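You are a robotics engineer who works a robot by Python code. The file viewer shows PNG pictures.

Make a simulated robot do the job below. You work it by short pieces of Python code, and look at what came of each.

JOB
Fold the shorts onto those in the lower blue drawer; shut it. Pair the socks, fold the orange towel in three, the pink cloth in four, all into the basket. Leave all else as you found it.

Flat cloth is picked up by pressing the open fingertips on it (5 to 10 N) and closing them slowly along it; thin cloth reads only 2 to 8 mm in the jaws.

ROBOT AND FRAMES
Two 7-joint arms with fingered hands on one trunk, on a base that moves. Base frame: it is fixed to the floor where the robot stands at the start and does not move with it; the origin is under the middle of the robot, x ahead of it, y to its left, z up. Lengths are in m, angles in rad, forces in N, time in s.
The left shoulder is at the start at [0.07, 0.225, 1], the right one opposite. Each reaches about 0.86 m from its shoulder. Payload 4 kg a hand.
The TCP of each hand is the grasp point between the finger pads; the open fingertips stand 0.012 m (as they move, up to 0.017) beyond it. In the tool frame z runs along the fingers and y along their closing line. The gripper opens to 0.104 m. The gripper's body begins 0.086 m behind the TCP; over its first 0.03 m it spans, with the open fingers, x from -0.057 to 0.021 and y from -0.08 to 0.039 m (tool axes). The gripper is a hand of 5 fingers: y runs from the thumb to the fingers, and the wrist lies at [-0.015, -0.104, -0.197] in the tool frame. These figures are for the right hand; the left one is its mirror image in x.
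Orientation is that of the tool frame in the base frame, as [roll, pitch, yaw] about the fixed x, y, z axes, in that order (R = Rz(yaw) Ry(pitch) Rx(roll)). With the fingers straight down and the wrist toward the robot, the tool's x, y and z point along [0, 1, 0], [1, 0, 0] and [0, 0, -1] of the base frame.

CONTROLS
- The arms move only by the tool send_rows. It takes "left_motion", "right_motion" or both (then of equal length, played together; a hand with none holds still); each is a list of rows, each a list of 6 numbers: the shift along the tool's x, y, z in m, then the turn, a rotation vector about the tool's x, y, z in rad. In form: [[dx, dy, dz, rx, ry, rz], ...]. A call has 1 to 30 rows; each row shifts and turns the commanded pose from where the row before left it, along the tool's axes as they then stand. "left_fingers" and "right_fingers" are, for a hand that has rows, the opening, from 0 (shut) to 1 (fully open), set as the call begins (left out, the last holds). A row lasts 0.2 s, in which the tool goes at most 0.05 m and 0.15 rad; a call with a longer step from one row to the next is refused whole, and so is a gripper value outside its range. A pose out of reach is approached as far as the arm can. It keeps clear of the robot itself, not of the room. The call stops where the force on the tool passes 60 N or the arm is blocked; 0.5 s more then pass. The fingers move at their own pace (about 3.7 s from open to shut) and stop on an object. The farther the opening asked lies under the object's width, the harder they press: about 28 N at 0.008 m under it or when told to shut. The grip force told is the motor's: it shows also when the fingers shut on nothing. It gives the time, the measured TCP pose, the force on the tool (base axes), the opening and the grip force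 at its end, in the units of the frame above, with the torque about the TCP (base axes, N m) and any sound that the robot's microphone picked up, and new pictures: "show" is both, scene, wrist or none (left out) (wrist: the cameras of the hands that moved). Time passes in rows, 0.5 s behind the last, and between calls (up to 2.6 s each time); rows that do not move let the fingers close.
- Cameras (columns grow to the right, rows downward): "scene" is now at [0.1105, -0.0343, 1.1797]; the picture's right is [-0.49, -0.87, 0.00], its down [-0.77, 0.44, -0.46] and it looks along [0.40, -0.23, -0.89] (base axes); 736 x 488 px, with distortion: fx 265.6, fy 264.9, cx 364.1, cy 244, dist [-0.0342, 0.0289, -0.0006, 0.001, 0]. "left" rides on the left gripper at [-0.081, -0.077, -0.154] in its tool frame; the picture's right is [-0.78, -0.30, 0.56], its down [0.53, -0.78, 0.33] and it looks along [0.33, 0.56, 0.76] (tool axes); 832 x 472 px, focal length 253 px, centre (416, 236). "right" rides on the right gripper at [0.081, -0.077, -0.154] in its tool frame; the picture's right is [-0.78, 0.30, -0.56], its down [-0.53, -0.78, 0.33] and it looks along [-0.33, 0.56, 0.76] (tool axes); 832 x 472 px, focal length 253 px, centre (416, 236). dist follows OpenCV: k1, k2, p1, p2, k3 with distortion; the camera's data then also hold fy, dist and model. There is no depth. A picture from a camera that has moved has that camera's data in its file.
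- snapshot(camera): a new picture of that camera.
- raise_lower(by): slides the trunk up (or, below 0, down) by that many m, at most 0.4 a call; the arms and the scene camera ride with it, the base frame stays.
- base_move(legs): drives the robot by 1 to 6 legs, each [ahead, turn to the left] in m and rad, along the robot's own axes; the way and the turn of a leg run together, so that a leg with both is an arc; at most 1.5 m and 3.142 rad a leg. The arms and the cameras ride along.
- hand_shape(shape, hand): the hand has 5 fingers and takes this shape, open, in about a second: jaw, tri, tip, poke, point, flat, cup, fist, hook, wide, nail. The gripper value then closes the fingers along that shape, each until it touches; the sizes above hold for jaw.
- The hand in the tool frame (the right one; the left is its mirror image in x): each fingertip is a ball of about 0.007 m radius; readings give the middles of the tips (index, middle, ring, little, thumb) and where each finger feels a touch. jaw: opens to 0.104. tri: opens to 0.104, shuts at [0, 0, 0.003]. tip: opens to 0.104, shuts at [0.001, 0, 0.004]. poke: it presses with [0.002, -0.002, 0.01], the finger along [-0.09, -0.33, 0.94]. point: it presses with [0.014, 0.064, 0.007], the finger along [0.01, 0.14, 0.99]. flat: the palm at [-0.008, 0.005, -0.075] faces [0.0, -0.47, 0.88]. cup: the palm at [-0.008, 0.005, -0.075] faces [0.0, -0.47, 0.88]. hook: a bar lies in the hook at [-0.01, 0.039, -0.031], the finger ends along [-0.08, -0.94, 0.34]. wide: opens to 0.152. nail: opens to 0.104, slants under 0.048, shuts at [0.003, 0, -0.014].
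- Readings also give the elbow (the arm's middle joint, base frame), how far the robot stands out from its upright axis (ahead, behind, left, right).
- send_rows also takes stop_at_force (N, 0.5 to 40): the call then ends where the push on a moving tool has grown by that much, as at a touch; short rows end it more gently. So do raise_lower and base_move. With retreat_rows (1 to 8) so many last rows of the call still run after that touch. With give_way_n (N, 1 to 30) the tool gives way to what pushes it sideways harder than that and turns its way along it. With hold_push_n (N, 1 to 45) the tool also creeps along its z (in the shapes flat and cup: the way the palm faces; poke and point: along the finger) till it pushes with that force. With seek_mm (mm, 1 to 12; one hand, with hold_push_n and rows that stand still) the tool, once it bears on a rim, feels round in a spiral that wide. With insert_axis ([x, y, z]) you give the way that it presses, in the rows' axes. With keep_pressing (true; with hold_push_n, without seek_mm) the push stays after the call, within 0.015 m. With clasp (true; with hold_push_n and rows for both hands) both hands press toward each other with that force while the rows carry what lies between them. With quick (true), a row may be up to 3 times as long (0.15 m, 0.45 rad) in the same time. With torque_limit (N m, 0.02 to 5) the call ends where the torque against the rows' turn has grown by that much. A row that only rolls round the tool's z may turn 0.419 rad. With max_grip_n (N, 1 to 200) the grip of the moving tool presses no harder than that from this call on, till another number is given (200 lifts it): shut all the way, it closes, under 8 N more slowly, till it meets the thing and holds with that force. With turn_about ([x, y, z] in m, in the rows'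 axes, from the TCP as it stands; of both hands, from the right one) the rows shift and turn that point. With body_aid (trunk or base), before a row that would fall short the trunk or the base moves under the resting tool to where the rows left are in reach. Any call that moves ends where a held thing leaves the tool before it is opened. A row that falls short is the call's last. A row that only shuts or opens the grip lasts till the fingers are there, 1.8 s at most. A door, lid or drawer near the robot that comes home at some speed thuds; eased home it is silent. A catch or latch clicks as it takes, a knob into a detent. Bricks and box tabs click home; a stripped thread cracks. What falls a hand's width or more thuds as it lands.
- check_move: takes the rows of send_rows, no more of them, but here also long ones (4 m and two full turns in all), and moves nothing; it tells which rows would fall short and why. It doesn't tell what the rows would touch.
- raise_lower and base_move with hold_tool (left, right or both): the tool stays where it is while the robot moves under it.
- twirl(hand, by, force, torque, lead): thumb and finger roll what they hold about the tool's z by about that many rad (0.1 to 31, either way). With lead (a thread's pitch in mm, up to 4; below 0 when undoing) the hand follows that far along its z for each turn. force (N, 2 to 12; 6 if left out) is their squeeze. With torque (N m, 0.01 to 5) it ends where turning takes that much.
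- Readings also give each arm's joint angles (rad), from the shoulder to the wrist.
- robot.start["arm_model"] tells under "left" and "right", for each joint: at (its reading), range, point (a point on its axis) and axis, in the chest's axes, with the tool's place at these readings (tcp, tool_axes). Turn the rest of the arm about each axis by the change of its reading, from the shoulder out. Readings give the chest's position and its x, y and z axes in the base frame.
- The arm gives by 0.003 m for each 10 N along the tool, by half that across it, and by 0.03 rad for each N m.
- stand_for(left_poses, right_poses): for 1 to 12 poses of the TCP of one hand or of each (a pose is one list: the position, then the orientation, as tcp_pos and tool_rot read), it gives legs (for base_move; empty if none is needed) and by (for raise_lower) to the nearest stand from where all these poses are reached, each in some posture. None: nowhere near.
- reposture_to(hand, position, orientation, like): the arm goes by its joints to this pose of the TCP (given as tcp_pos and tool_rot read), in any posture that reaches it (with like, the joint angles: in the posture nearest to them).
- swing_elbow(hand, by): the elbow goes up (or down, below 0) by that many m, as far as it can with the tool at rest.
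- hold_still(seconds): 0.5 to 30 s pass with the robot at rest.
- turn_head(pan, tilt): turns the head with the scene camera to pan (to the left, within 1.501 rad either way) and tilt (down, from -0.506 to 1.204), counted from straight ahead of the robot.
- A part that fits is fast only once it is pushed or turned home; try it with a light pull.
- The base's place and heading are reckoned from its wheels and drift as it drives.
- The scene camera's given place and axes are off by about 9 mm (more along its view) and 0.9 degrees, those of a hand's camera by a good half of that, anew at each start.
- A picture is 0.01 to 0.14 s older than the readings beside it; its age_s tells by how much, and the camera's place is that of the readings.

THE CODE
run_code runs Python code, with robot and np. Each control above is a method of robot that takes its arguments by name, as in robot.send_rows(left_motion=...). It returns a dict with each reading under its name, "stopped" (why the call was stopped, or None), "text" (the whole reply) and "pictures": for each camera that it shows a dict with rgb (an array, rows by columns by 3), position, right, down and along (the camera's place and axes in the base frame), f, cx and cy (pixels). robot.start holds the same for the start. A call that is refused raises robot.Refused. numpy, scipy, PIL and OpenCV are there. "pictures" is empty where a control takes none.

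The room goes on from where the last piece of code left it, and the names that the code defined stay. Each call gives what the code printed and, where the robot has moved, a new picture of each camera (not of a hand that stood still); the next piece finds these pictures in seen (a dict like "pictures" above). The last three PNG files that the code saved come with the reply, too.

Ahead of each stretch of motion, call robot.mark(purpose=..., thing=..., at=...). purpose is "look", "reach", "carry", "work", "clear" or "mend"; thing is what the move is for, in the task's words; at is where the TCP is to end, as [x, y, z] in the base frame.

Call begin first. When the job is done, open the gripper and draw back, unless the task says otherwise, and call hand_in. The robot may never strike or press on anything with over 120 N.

Request:
begin()

```text
The code runs in /workdir/runs/start0.
time_s: 0.0
left_tcp_pos: [0.5831, 0.022, 0.9801]
left_tool_rot: [-3.138, 0.0, 1.571]
left_wrist_force: [0.0, 0.0, 0.0]
left_wrist_torque: [0.0, 0.0, 0.0]
left_gripper_width: 0.1037
left_grip_force: 0.1
left_shape: jaw
left_fingertips: [[-0.0057, 0.0588, 0.0034], [0.0107, 0.059, 0.004], [0.028, 0.0601, -0.0001], [0.043, 0.0563, -0.0191], [0.0004, -0.0593, 0.0014]]
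left_joint angles: [1.778, 0.325, -1.295, 1.557, 1.155, -1.682, 1.152]
left_elbow: [0.381, 0.312, 1.071]
right_tcp_pos: [0.2607, -0.3562, 0.6311]
right_tool_rot: [3.142, 0.002, 1.573]
right_wrist_force: [0.0, 0.0, 0.0]
right_wrist_torque: [0.0, 0.0, 0.0]
right_gripper_width: 0.1037
right_grip_force: 0.1
right_shape: jaw
right_fingertips: [[0.0053, 0.0577, 0.0033], [-0.0116, 0.0588, 0.0038], [-0.0274, 0.0582, -0.0004], [-0.0435, 0.0566, -0.0187], [0.0005, -0.0586, 0.0019]]
right_joint angles: [-1.031, 0.599, 0.532, 2.498, 0.604, -0.923, 0.25]
right_elbow: [-0.15, -0.419, 0.848]
trunk travel left (down, up): [-0.495, 0.445]
robot x, y, heading: [0.0007, 0.0, -0.004]
stands out: [0.66, 0.27, 0.38, 0.5]
chest position: [0.0001, -0.0001, 0.9997]
chest axes: [[1.0, 0.0, -0.0001], [0.0, 1.0, 0.0001], [0.0001, -0.0001, 1.0]]
head pan, tilt: [-0.515, 1.094]
at 0 s; pictures: scene, right, left
```

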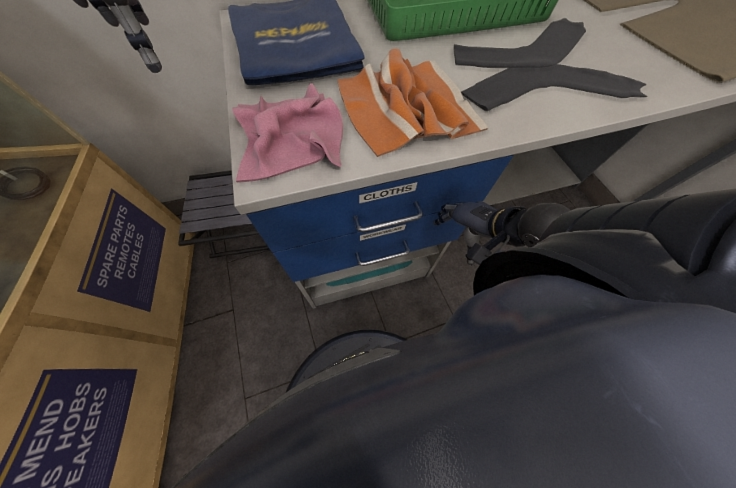

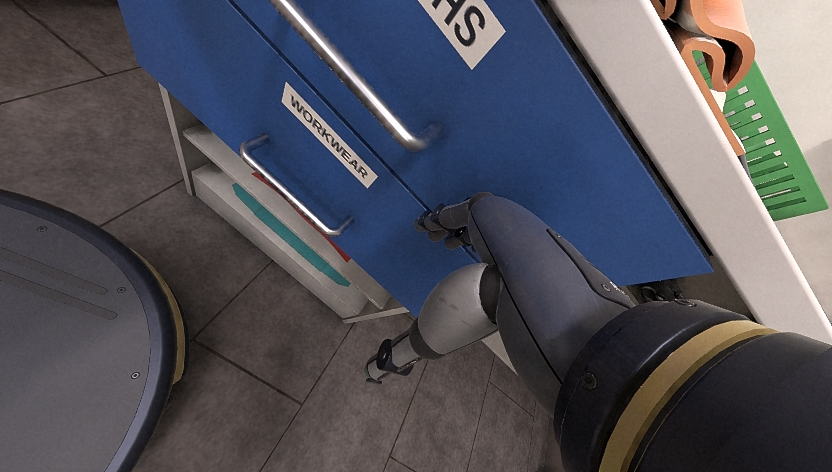

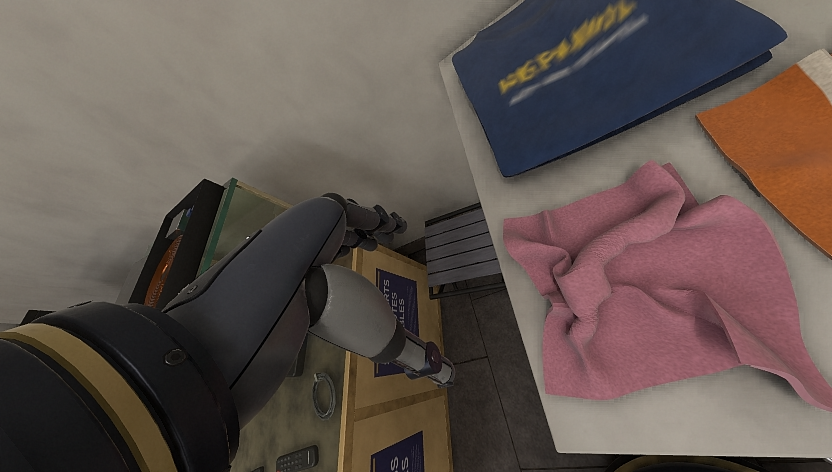

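```python
import numpy as np, cv2, json
from PIL import Image
st=robot.start
print(st.keys())
for k,v in st['pictures'].items():
    print(k,{kk:(vv if kk!='rgb' else vv.shape) for kk,vv in v.items()})
print(st['arm_model'])
print([m for m in dir(robot) if not m.startswith('_')])
im=st['pictures']['scene']['rgb']
Image.fromarray(im).resize((736*2,488*2),Image.LANCZOS).save('s0.png')
```

```text
dict_keys(['stopped', 'text', 'time_s', 'left_tcp_pos', 'left_tool_rot', 'left_wrist_force', 'left_wrist_torque', 'left_gripper_width', 'left_grip_force', 'left_shape', 'left_fingertips', 'left_joint angles', 'left_elbow', 'right_tcp_pos', 'right_tool_rot', 'right_wrist_force', 'right_wrist_torque', 'right_gripper_width', 'right_grip_force', 'right_shape', 'right_fingertips', 'right_joint angles', 'right_elbow', 'trunk travel left (down, up)', 'robot x, y, heading', 'stands out', 'chest position', 'chest axes', 'head pan, tilt', 'pictures', 'arm_model'])
scene {'position': array([ 0.1105, -0.0343,  1.1797]), 'right': array([-0.4926, -0.8703,  0.    ]), 'down': array([-0.7736,  0.4379, -0.4581]), 'along': array([ 0.3987, -0.2256, -0.8889]), 'f': 265.6, 'cx': 364.1, 'cy': 244.0, 'fy': 264.9, 'dist': array([-0.0342,  0.0289, -0.0006,  0.001 ,  0.    ]), 'model': 'radial', 'age_s': 0.029, 'rgb': (488, 736, 3)}
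right {'position': array([ 0.1837, -0.2746,  0.785 ]), 'right': array([ 0.2975, -0.7746,  0.5581]), 'down': array([-0.7753, -0.5371, -0.3321]), 'along': array([ 0.5571, -0.3339, -0.7604]), 'f': 253.4, 'cx': 416.0, 'cy': 236.0, 'age_s': 0.024, 'rgb': (472, 832, 3)}
left {'position': array([ 0.5067, -0.0613,  1.1344]), 'right': array([-0.2975, -0.7762, -0.5559]), 'down': array([-0.7781,  0.5344, -0.33  ]), 'along': array([ 0.5532,  0.3344, -0.763 ]), 'f': 253.4, 'cx': 416.0, 'cy': 236.0, 'age_s': 0.024, 'rgb': (472, 832, 3)}
{'left': {'at': [1.77884, 0.32376, -1.29521, 1.55596, 1.15558, -1.68285, 1.15104], 'range': [[-1.15192, 2.96706], [-0.40143, 2.56563], [-2.56563, 2.56563], [0.03491, 2.51327], [-2.86234, 2.86234], [-2.00713, 2.00713], [-3.00197, 3.00197]], 'point': [[0.0699, 0.1551, 0.0001], [0.0699, 0.2251, 0.0001], [0.1617, 0.2566, 0.0195], [0.3808, 0.3119, 0.0713], [0.4248, 0.2285, 0.1081], [0.479, 0.0372, 0.1782], [0.512, 0.0372, 0.1342]], 'axis': [[0.0, -1.0, 0.0001], [-0.2067, 0.0001, 0.9784], [-0.9275, -0.3182, -0.196], [0.2836, -0.258, -0.9236], [-0.257, 0.9074, -0.3324], [-0.7309, -0.4075, -0.5474], [-0.5995, 0.0002, 0.8003]], 'slides': [False, False, False, False, False, False, False], 'tcp': [0.5829, 0.0222, -0.0194], 'tool_axes': [[0.0, 1.0, -0.0002], [1.0, 0.0, -0.0028], [-0.0028, -0.0002, -1.0]]}, 'right': {'at': [-1.03132, 0.59812, 0.53267, 2.49844, 0.60353, -0.9238, 0.24958], 'range': [[-1.15192, 2.96706], [-0.40143, 2.56563], [-2.56563, 2.56563], [0.03491, 2.51327], [-2.86234, 2.86234], [-2.00713, 2.00713], [-3.00197, 3.00197]], 'point': [[0.0699, -0.1549, 0.0001], [0.0699, -0.2249, 0.0001], [-0.0003, -0.2806, -0.0419], [-0.1503, -0.4191, -0.1518], [-0.0506, -0.4129, -0.1679], [0.156, -0.3709, -0.1712], [0.1891, -0.3709, -0.2151]], 'axis': [[0.0, -1.0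, 0.0001], [-0.5138, 0.0001, 0.8579], [-0.709, -0.5631, -0.4245], [0.1553, -0.7119, 0.6849], [0.9799, 0.1989, -0.0154], [0.1989, -0.9684, 0.1505], [0.6026, -0.0002, -0.7981]], 'slides': [False, False, False, False, False, False, False], 'tcp': [0.2606, -0.3561, -0.3684], 'tool_axes': [[-0.0019, 1.0, -0.0017], [1.0, 0.0019, 0.001], [0.001, -0.0017, -1.0]]}}
['Refused', 'start']
at 0 s; pictures: s0.png
```

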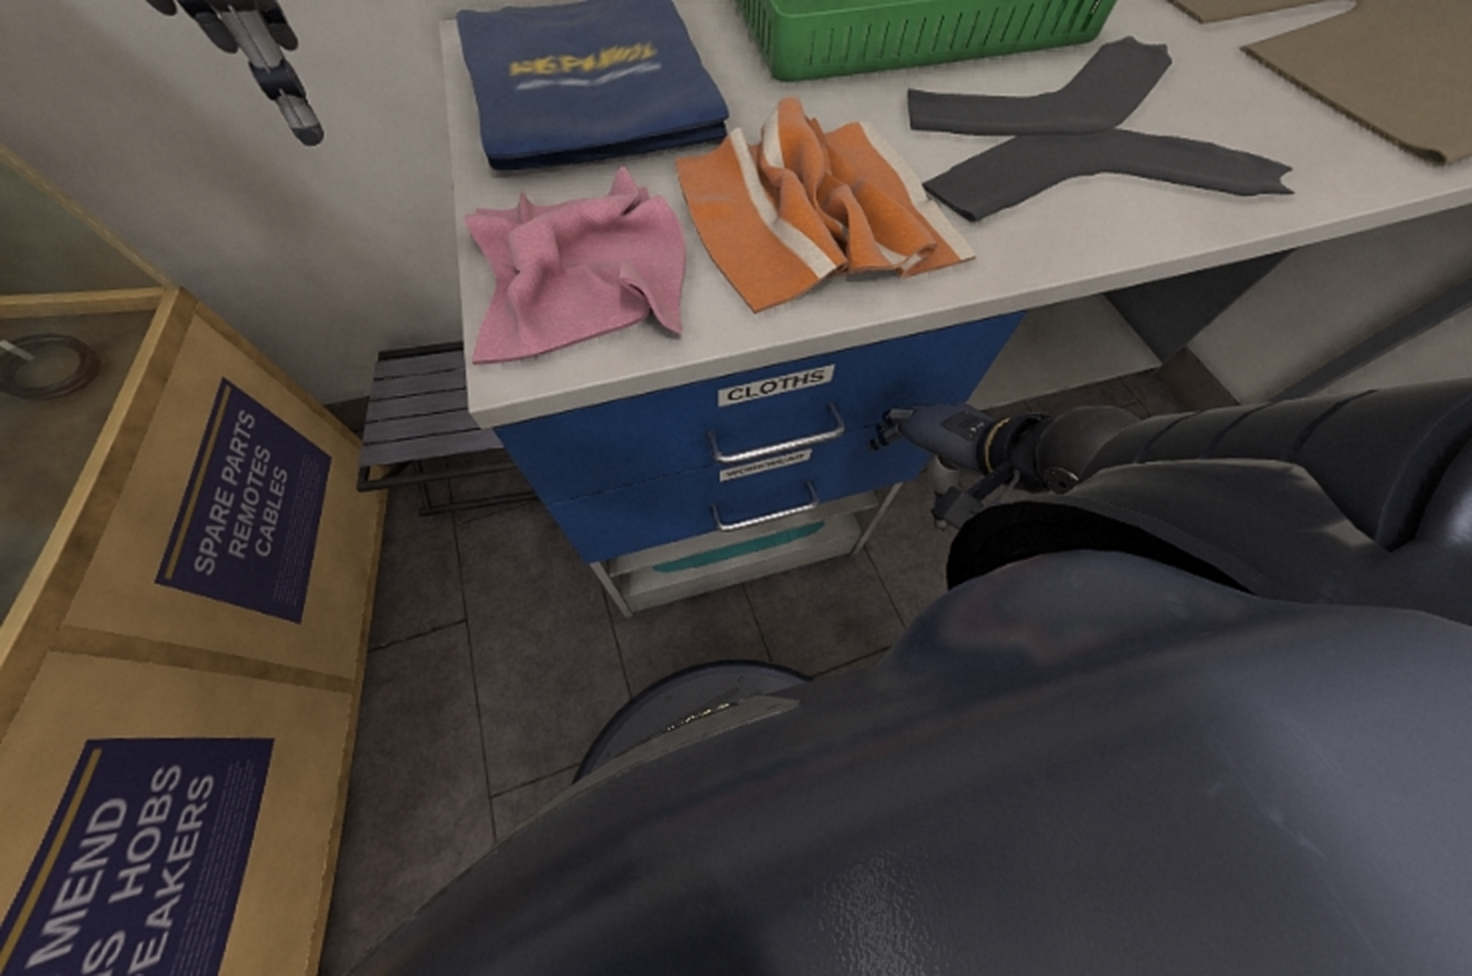

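```python
from scipy.spatial.transform import Rotation as Rot
import pickle
def ray(c,u,v):
    fy=c.get('fy',c['f'])
    if 'dist' in c and c['dist'] is not None:
        K=np.array([[c['f'],0,c['cx']],[0,fy,c['cy']],[0,0,1.]])
        x,y=cv2.undistortPointsIter(np.array([[[u,v]]],float),K,np.array(c['dist'],float),None,None,(3,50,1e-9))[0,0]
    else:
        x=(u-c['cx'])/c['f'];y=(v-c['cy'])/fy
    d=x*np.array(c['right'])+y*np.array(c['down'])+np.array(c['along'])
    return np.array(c['position'],float),d/np.linalg.norm(d)
def onz(c,u,v,z):
    p,d=ray(c,u,v);t=(z-p[2])/d[2];return p+t*d
def proj(c,P):
    P=np.atleast_2d(np.array(P,float))-np.array(c['position'])
    X=P@np.array(c['right']);Y=P@np.array(c['down']);Z=P@np.array(c['along'])
    x=X/Z;y=Y/Z
    if 'dist' in c and c['dist'] is not None:
        k1,k2,p1,p2,k3=c['dist'];r2=x*x+y*y;s=1+k1*r2+k2*r2**2+k3*r2**3
        x,y=x*s+2*p1*x*y+p2*(r2+2*x*x),y*s+p1*(r2+2*y*y)+2*p2*x*y
    return np.stack([x*c['f']+c['cx'],y*c.get('fy',c['f'])+c['cy']],-1),Z
def tri(obs):
    A=np.zeros((3,3));b=np.zeros(3);rs=[]
    for c,u,v in obs:
        p,d=ray(c,u,v);M=np.eye(3)-np.outer(d,d);A+=M;b+=M@p;rs.append((p,M))
    X=np.linalg.solve(A,b)
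    return X,[float(np.linalg.norm(M@(X-p))) for p,M in rs]
def crop(c,name,box=None,s=3,grid=True):
    im=c['rgb'] if isinstance(c,dict) else c
    if box is None: box=(0,0,im.shape[1],im.shape[0])
    x0,y0,x1,y1=box
    o=cv2.resize(np.ascontiguousarray(im[y0:y1,x0:x1]),None,fx=s,fy=s,interpolation=cv2.INTER_CUBIC)
    if grid:
        stp=20 if s>=3 else 50
        for x in range((x0//stp+1)*stp,x1,stp):
            X=int((x-x0+0.5)*s);cv2.line(o,(X,0),(X,8),(255,255,0),1);cv2.putText(o,str(x),(X-12,20),0,0.38,(255,255,0),1)
        for y in range((y0//stp+1)*stp,y1,stp):
            Y=int((y-y0+0.5)*s);cv2.line(o,(0,Y),(8,Y),(255,255,0),1);cv2.putText(o,str(y),(10,Y+4),0,0.38,(255,255,0),1)
    Image.fromarray(o).save(name)
def ortho(c,name,z,xr,yr,res=0.001,step=0.05):
    # top view: x up, y to the left
    xs=np.arange(xr[1],xr[0],-res);ys=np.arange(yr[1],yr[0],-res)
    X,Y=np.meshgrid(xs,ys,indexing='ij')
    uv,Z=proj(c,np.stack([X.ravel(),Y.ravel(),np.full(X.size,z)],-1))
    uv[Z<=0.02]=-10
    m=uv.reshape(X.shape+(2,)).astype(np.float32)
    o=cv2.remap(c['rgb'],m[...,0],m[...,1],cv2.INTER_CUBIC)
    raw=o.copy()
    g=o.copy()
    for x in np.arange(np.ceil(xr[0]/step)*step,xr[1],step):
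        r=int(round((xr[1]-x)/res));cv2.line(g,(0,r),(o.shape[1],r),(0,255,255),1)
    for y in np.arange(np.ceil(yr[0]/step)*step,yr[1],step):
        r=int(round((yr[1]-y)/res));cv2.line(g,(r,0),(r,o.shape[0]),(0,255,255),1)
    o=cv2.addWeighted(g,0.25,o,0.75,0)
    for x in np.arange(np.ceil(xr[0]/step)*step,xr[1],step):
        r=int(round((xr[1]-x)/res));cv2.putText(o,'%.2f'%x,(2,r-2),0,0.4,(255,255,0),1)
    for y in np.arange(np.ceil(yr[0]/step)*step,yr[1],step):
        r=int(round((yr[1]-y)/res));cv2.putText(o,'%.2f'%y,(r-18,12),0,0.38,(255,255,0),1)
    if name: Image.fromarray(o).save(name)
    return raw
S0=st['pictures']
robot.mark(purpose="look",thing="table with shorts, socks and basket",at=[0.6,-0.7,0.8])
r=robot.turn_head(pan=-0.8,tilt=0.6)
print(r['text'])
S1=r['pictures']['scene']
crop(S1,'s1.png',s=2)
```

```text
time_s: 1.3
left_tcp_pos: [0.5831, 0.0219, 0.9801]
left_tool_rot: [-3.138, 0.0, 1.571]
left_wrist_force: [0.0, 0.0, 0.1]
left_wrist_torque: [-0.02, 0.0, -0.01]
left_gripper_width: 0.1037
left_grip_force: 0.0
left_shape: jaw
left_fingertips: [[-0.0057, 0.0588, 0.0034], [0.0107, 0.059, 0.004], [0.028, 0.0601, -0.0001], [0.043, 0.0563, -0.0191], [0.0004, -0.0593, 0.0014]]
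left_joint angles: [1.778, 0.325, -1.295, 1.557, 1.155, -1.682, 1.152]
left_elbow: [0.381, 0.312, 1.071]
right_tcp_pos: [0.2607, -0.3562, 0.6311]
right_tool_rot: [3.142, 0.002, 1.573]
right_wrist_force: [0.0, 0.0, 0.0]
right_wrist_torque: [0.01, 0.02, -0.01]
right_gripper_width: 0.1037
right_grip_force: 0.2
right_shape: jaw
right_fingertips: [[0.0053, 0.0577, 0.0033], [-0.0116, 0.0588, 0.0038], [-0.0274, 0.0582, -0.0004], [-0.0435, 0.0566, -0.0187], [0.0005, -0.0586, 0.0019]]
right_joint angles: [-1.031, 0.599, 0.532, 2.498, 0.604, -0.923, 0.25]
right_elbow: [-0.15, -0.419, 0.848]
trunk travel left (down, up): [-0.495, 0.445]
robot x, y, heading: [0.0007, 0.0, -0.004]
stands out: [0.66, 0.27, 0.38, 0.5]
chest position: [0.0001, -0.0001, 0.9997]
chest axes: [[1.0, 0.0, -0.0001], [0.0, 1.0, 0.0001], [0.0001, -0.0001, 1.0]]
head pan, tilt: [-0.801, 0.602]
at 1 s; pictures: scene, s1.png
```

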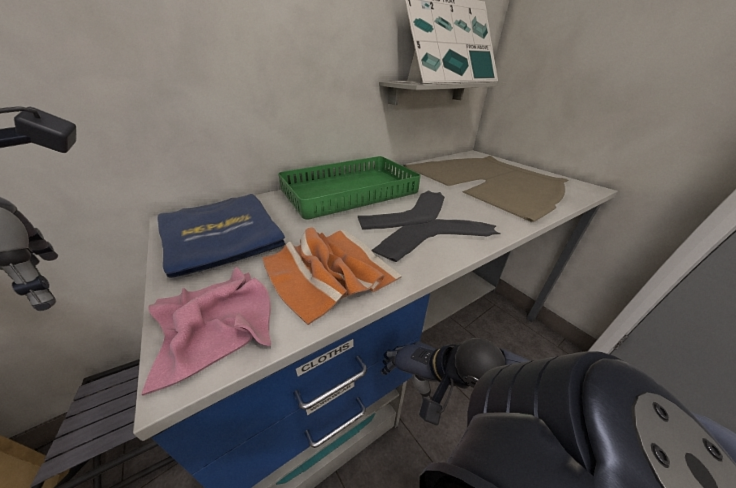

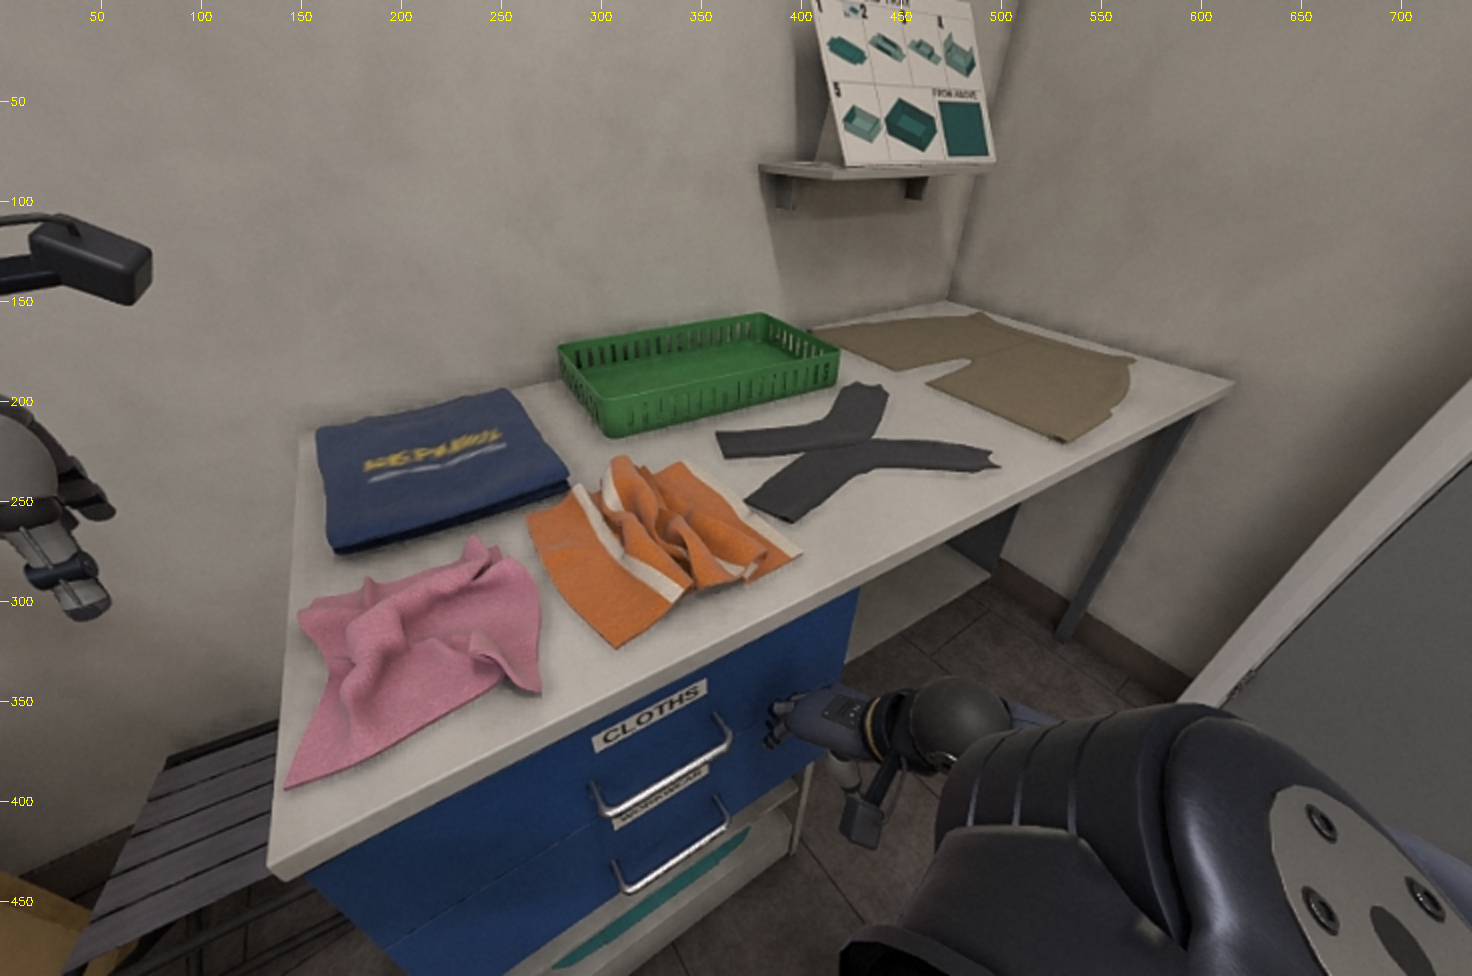

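```python
sc=S0['scene'];lc=S0['left'];rc=S0['right']
print('table corner',tri([(sc,236,207),(lc,557,453),(S1,134,434)]))
print('pink corner',tri([(sc,236.5,180.5),(lc,546,395),(S1,142,394)]))
print('orange corner',tri([(sc,339,80),(lc,696,116),(S1,263,258)]))
print('table far corner',tri([(sc,220,11),(lc,439,62),(S1,150,217)]))
print('upper handle R',tri([(sc,420,215),(rc,414,145),(S1,364,372)]))
print('lower handle R',tri([(sc,407.5,252),(rc,336,232),(S1,363,413)]))
print('lower handle L',tri([(sc,360,264),(rc,243,150),(S1,313,445)]))
print('lower handle R base',tri([(sc,405,241),(rc,351,219),(S1,358,398)]))
print('lower handle L base',tri([(sc,357,253),(rc,266,136),(S1,308,431)]))
print('lower drawer BL',tri([(sc,293,281),(rc,138,62)]))
crop(S1,'a.png',(380,0,620,240),s=5)
crop(rc,'b.png',s=1.7)
```

```text
table corner (array([0.44039632, 0.02848135, 0.81479454]), [0.0026617124425895814, 0.004679950835556474, 0.007234149163642761])
pink corner (array([0.48468818, 0.00946711, 0.82541872]), [0.0027326772708386577, 0.003864410228258114, 0.0064781752370669165])
orange corner (array([ 0.66116595, -0.27138017,  0.82018157]), [0.009293435316181374, 0.008688283115560561, 0.002323042375469618])
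table far corner (array([ 0.99178271, -0.1167874 ,  0.8669794 ]), [0.007778320908033657, 0.008430542875254665, 0.004904994503577245])
upper handle R (array([ 0.33776345, -0.30170038,  0.66990182]), [0.00920229610184175, 0.004182276049063266, 0.0056453193011006915])
lower handle R (array([ 0.33477947, -0.29795587,  0.49023278]), [0.006695883555581173, 0.002320797523062799, 0.008815098551392913])
lower handle L (array([ 0.37080404, -0.16390229,  0.48186524]), [0.005971412348423446, 0.004676609975011786, 0.004714453407429078])
lower handle R base (array([ 0.36599302, -0.30977361,  0.4928314 ]), [0.007409500580728036, 0.005237544971468337, 0.0055401904434136786])
lower handle L base (array([ 0.40120631, -0.17154333,  0.48886016]), [0.006559812017452804, 0.004792664422913746, 0.004014799741468449])
lower drawer BL (array([0.44977592, 0.02467684, 0.3978371 ]), [0.007038980956903047, 0.0070389809569030735])
at 1 s; pictures: a.png, b.png
```

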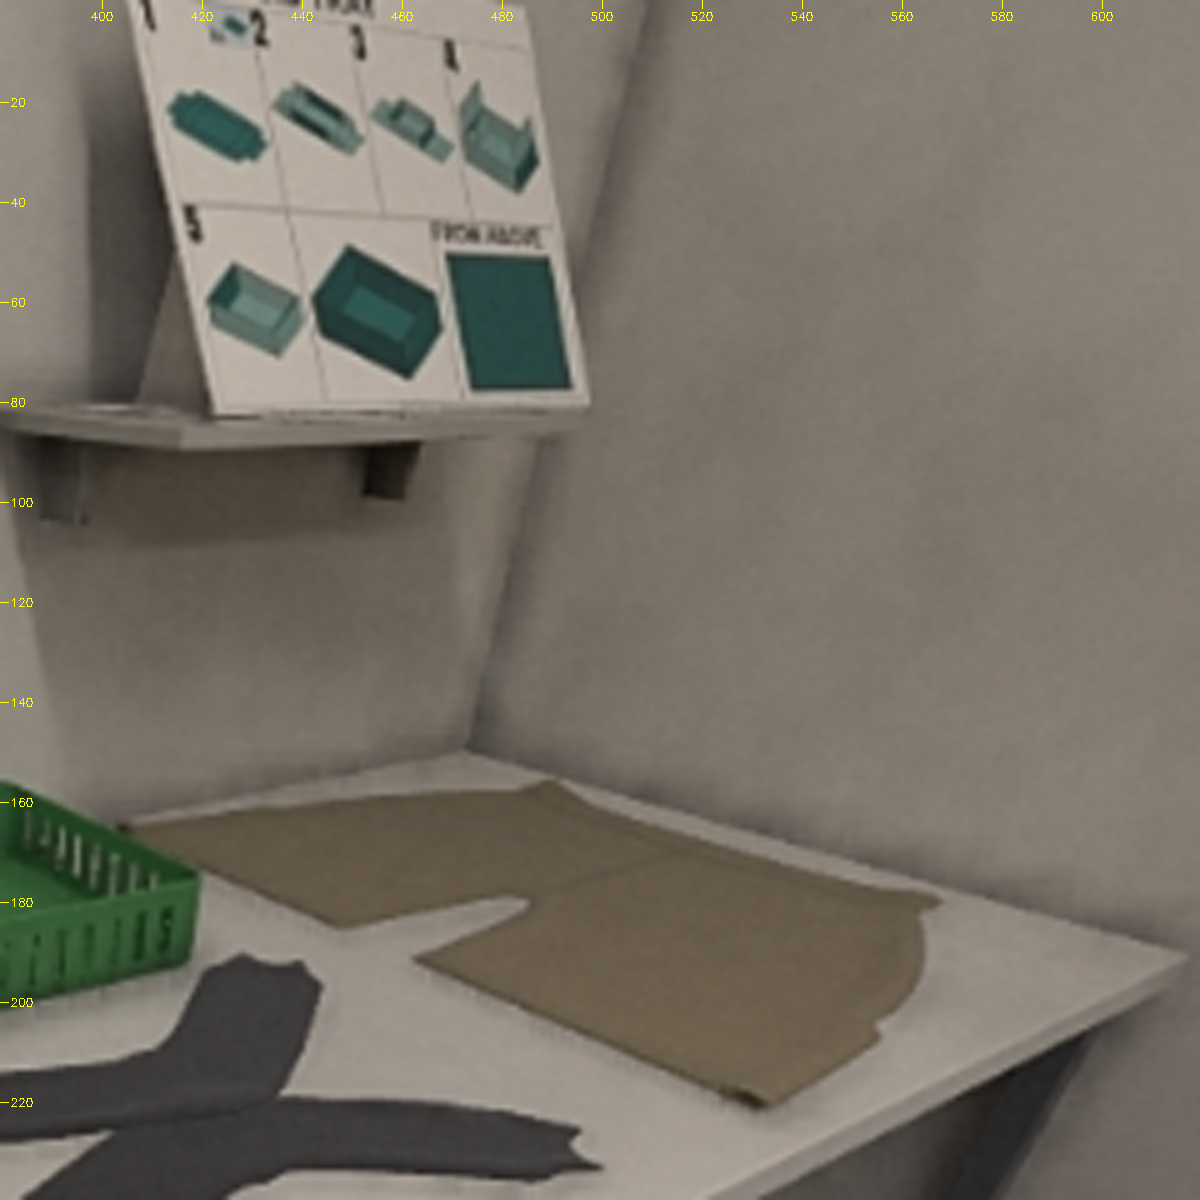

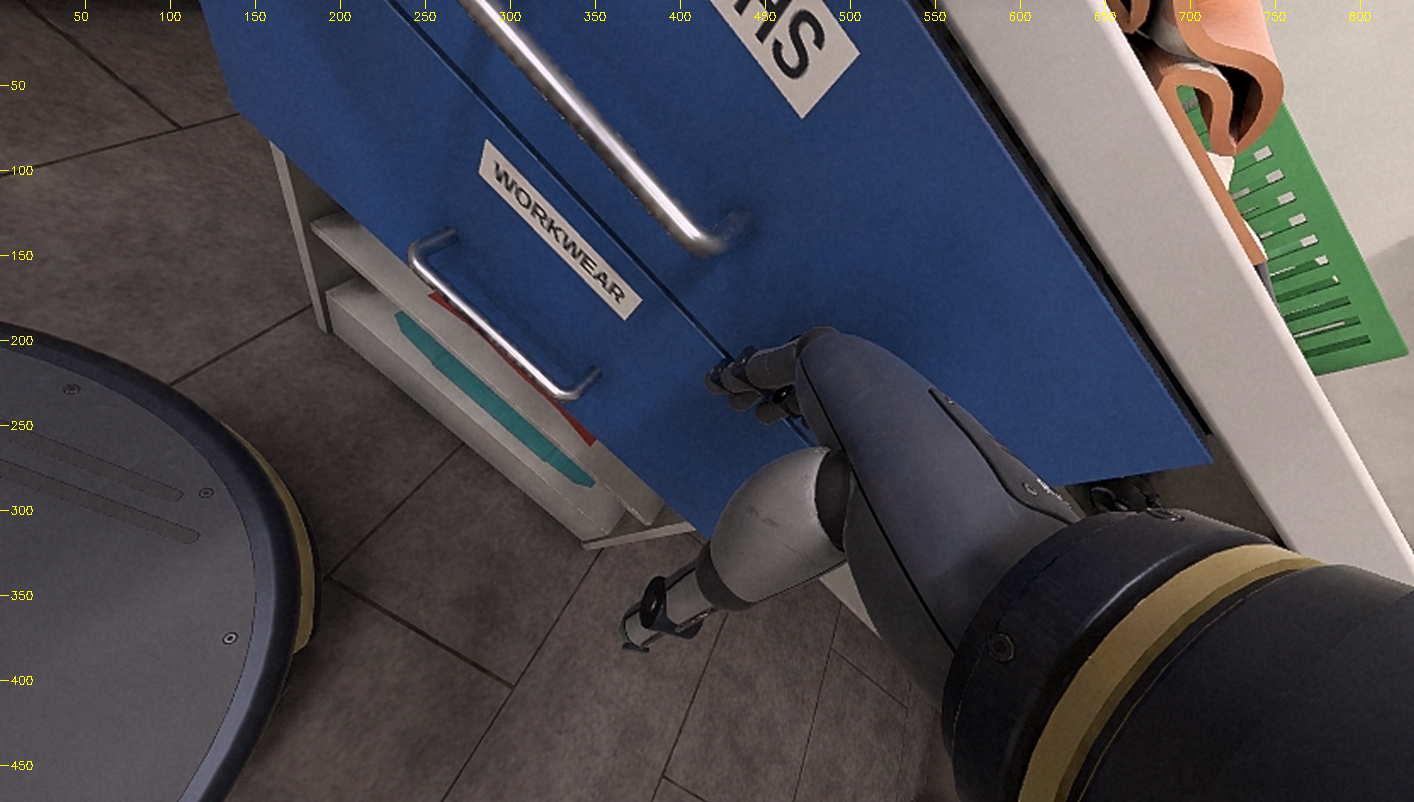

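```python
ortho(S1,'a.png',0.82,(-0.1,1.15),(-1.9,0.15),res=0.0015,step=0.1)
ortho(S0['scene'],'b.png',0.82,(-0.1,1.15),(-1.9,0.15),res=0.0015,step=0.1)
for n,(u,v) in dict(nl=(134,434),fl=(150,217),fr=(473,150),nr=(617,191)).items():
    print(n,onz(S1,u,v,0.82))
```

```text
nl [0.43626653 0.0344977  0.82      ]
fl [ 1.1214203  -0.12522277  0.82      ]
fr [ 0.73883441 -1.58513952  0.82      ]
nr [ 0.086716   -1.41313038  0.82      ]
at 1 s; pictures: a.png, b.png
```

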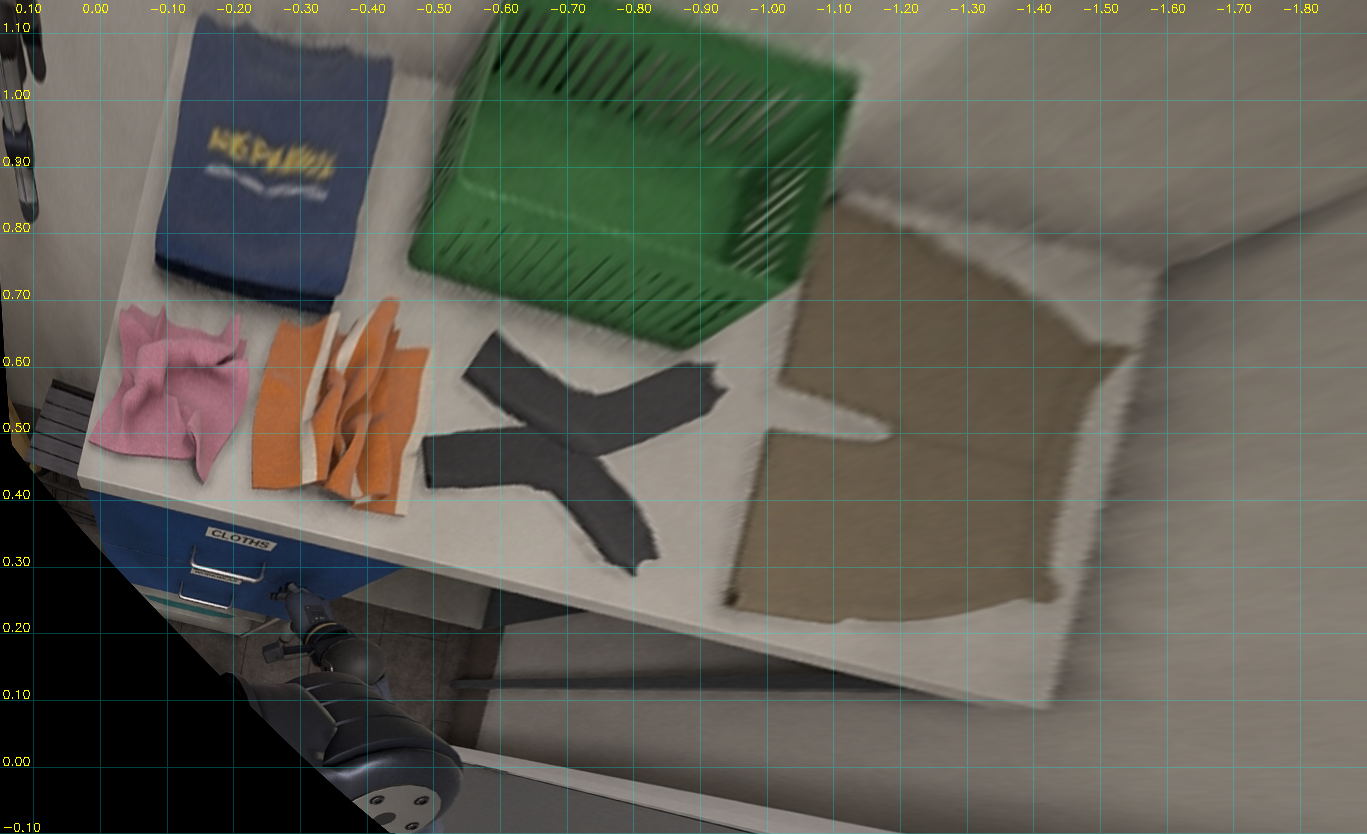

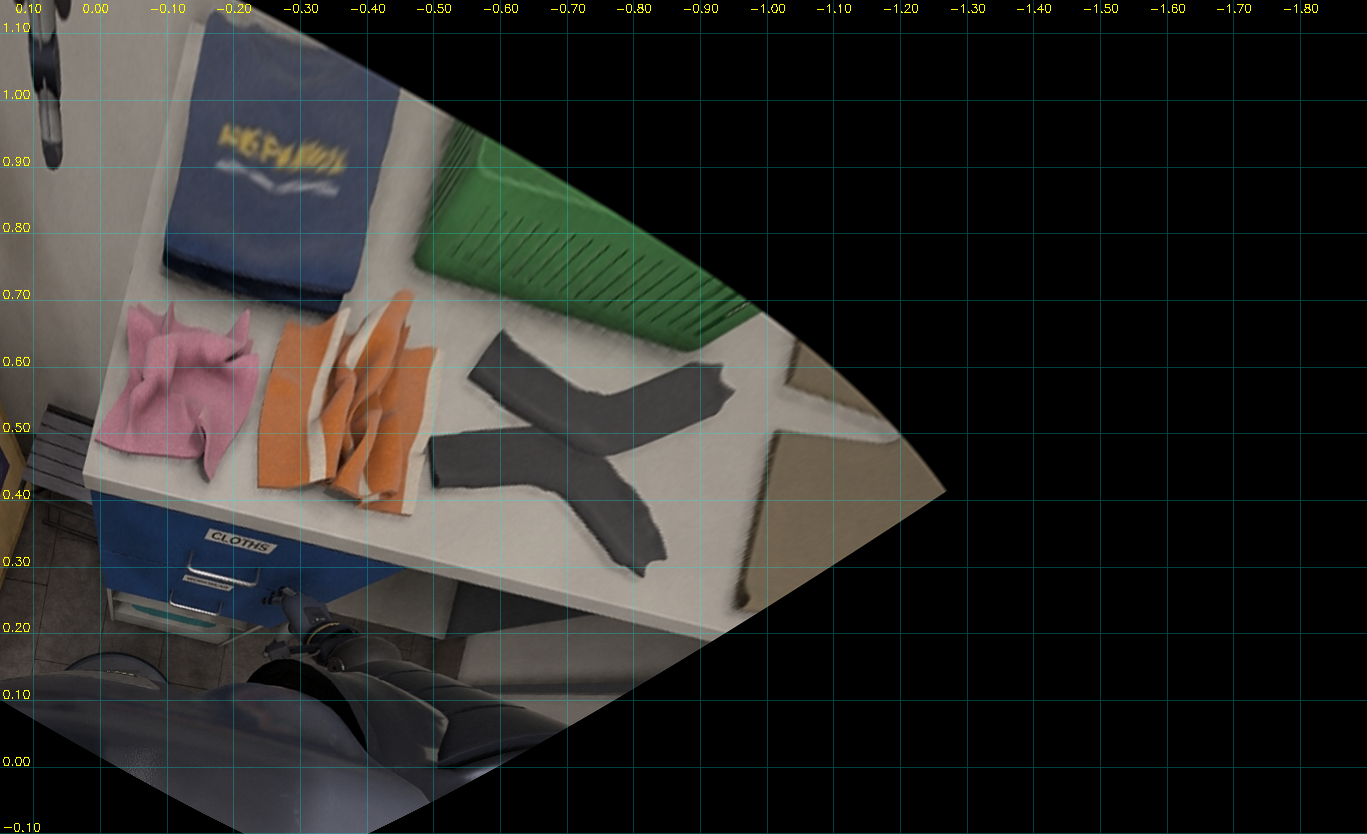

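```python
robot.mark(purpose="look",thing="floor space along the table",at=[-0.3,-1.0,0.0])
r=robot.turn_head(pan=-1.5,tilt=0.35)
S2=r['pictures']['scene']
crop(S2,'a.png',s=2)
ortho(S2,'b.png',0.0,(-2.0,1.2),(-2.2,0.6),res=0.003,step=0.25)
```

```text
at 3 s; pictures: scene, a.png, b.png
```

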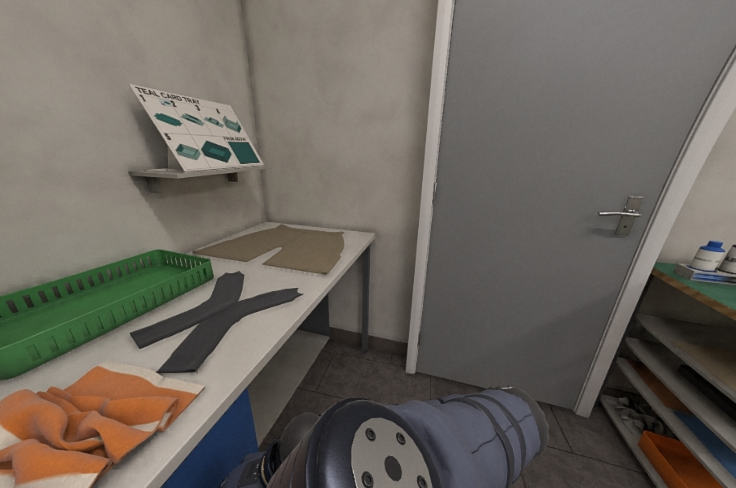

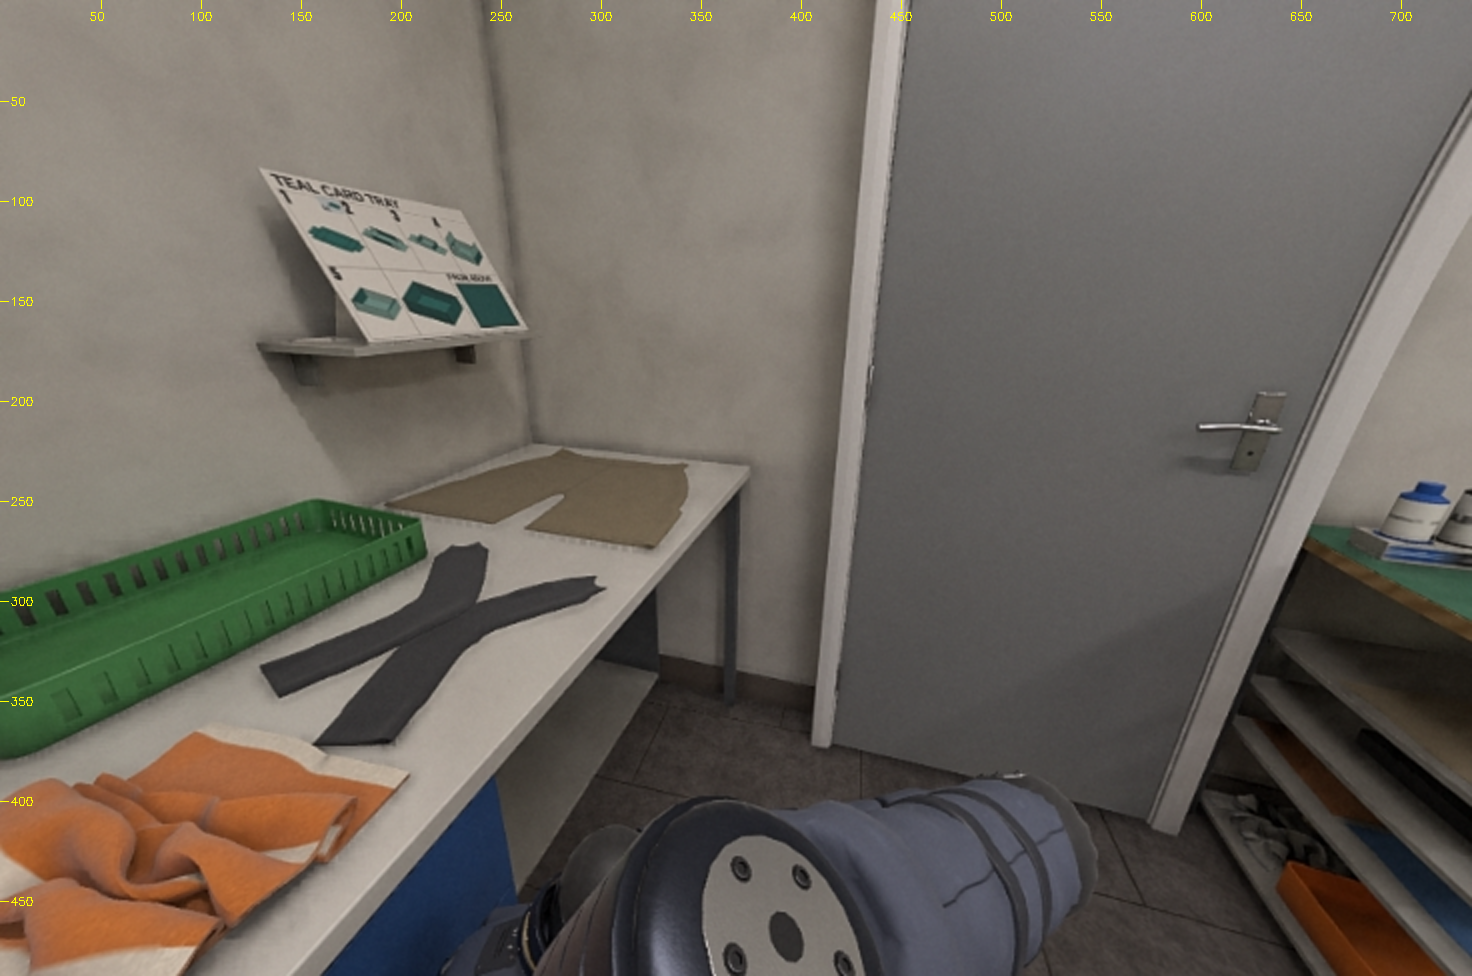

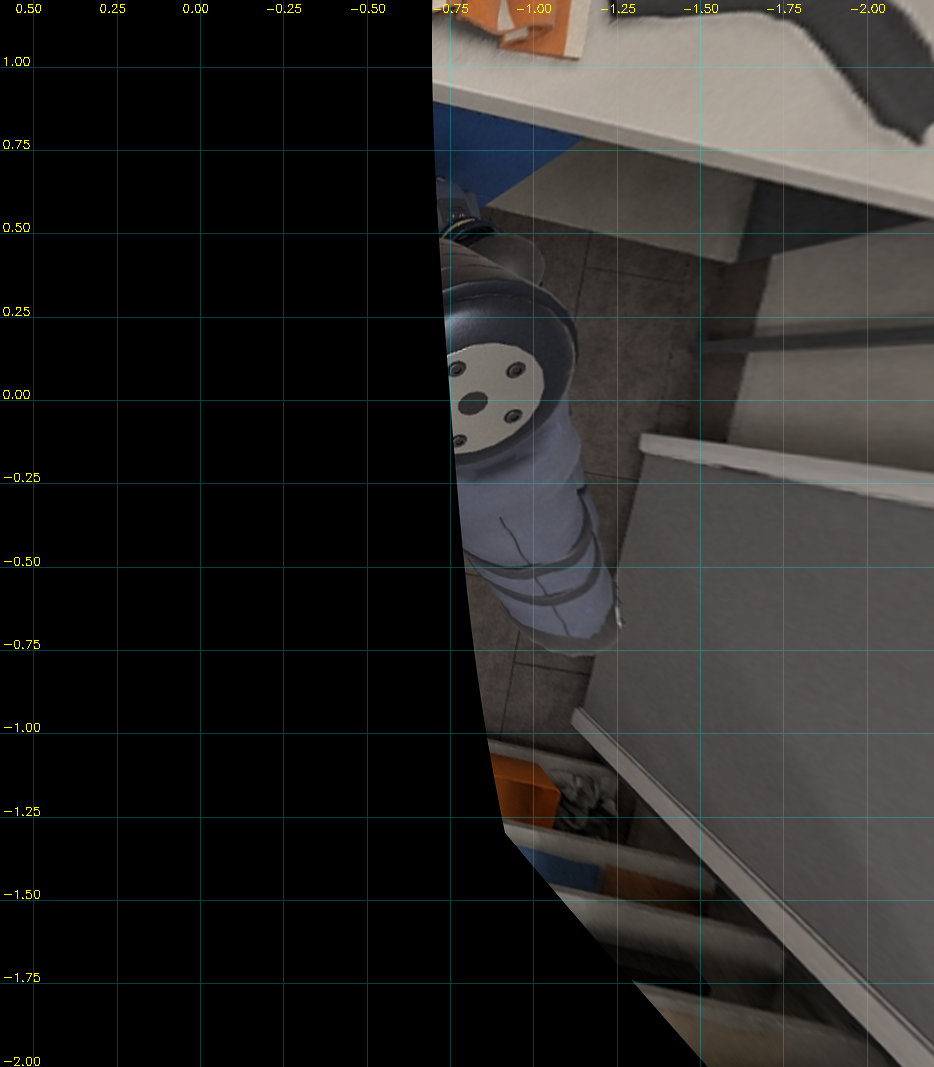

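```python
from scipy.optimize import least_squares
sift=cv2.SIFT_create(contrastThreshold=0.015)
def feats(c,up=2):
    g=cv2.cvtColor(c['rgb'],cv2.COLOR_RGB2GRAY)
    g=cv2.resize(g,None,fx=up,fy=up,interpolation=cv2.INTER_CUBIC)
    k,d=sift.detectAndCompute(g,None)
    return (np.array([p.pt for p in k])+0.5)/up-0.5,d
def match(a,b,ratio=0.75):
    pa,da=feats(a);pb,db=feats(b)
    m=cv2.BFMatcher().knnMatch(da,db,k=2)
    out=[]
    for x,y in m:
        if x.distance<ratio*y.distance:
            A=pa[x.queryIdx];B=pb[x.trainIdx]
            X,e=tri([(a,*A),(b,*B)])
            out.append((A,B,X,e))
    return out
for a,b,n in [(S0['scene'],S1,'01'),(S1,S2,'12'),(S0['scene'],S2,'02'),(S0['scene'],lc,'0l'),(S0['scene'],rc,'0r'),(S1,lc,'1l')]:
    ms=match(a,b)
    good=[m for m in ms if max(m[3])<0.015]
    print(n,len(ms),len(good))
for c in (S0['scene'],S1,S2): print(c['position'],c['along'])
print(robot.check_move(right_motion=[[0,-0.05,0,0,0,0]]))
```

```text
01 295 260
12 211 174
02 101 57
0l 111 46
0r 67 12
1l 75 22
[ 0.1105 -0.0343  1.1797] [ 0.3987 -0.2256 -0.8889]
[ 0.119  -0.0711  1.2221] [ 0.5742 -0.5915 -0.5661]
[ 0.0577 -0.105   1.2479] [ 0.0675 -0.9369 -0.3429]
{'stopped': None, 'text': 'right hand would fall short: row 1 (row 1: joint 4 at its end (1 is at the shoulder); short by 0.031 m and 0.0 rad; the last pose is in reach with the trunk moved by 0.05 m; with body_aid the robot looks for a place from which the rows are in reach)\nright fingertips at the last pose, as now bent (base frame): [[0.269, -0.35, 0.628], [0.27, -0.367, 0.627], [0.27, -0.384, 0.631], [0.268, -0.399, 0.65], [0.152, -0.356, 0.629]]', 'right hand would fall short': 'row 1 (row 1: joint 4 at its end (1 is at the shoulder); short by 0.031 m and 0.0 rad; the last pose is in reach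 with the trunk moved by 0.05 m; with body_aid the robot looks for a place from which the rows are in reach)', 'right fingertips at the last pose, as now bent (base frame)': [[0.269, -0.35, 0.628], [0.27, -0.367, 0.627], [0.27, -0.384, 0.631], [0.268, -0.399, 0.65], [0.152, -0.356, 0.629]], 'pictures': {}}
at 3 s; pictures: scene
```

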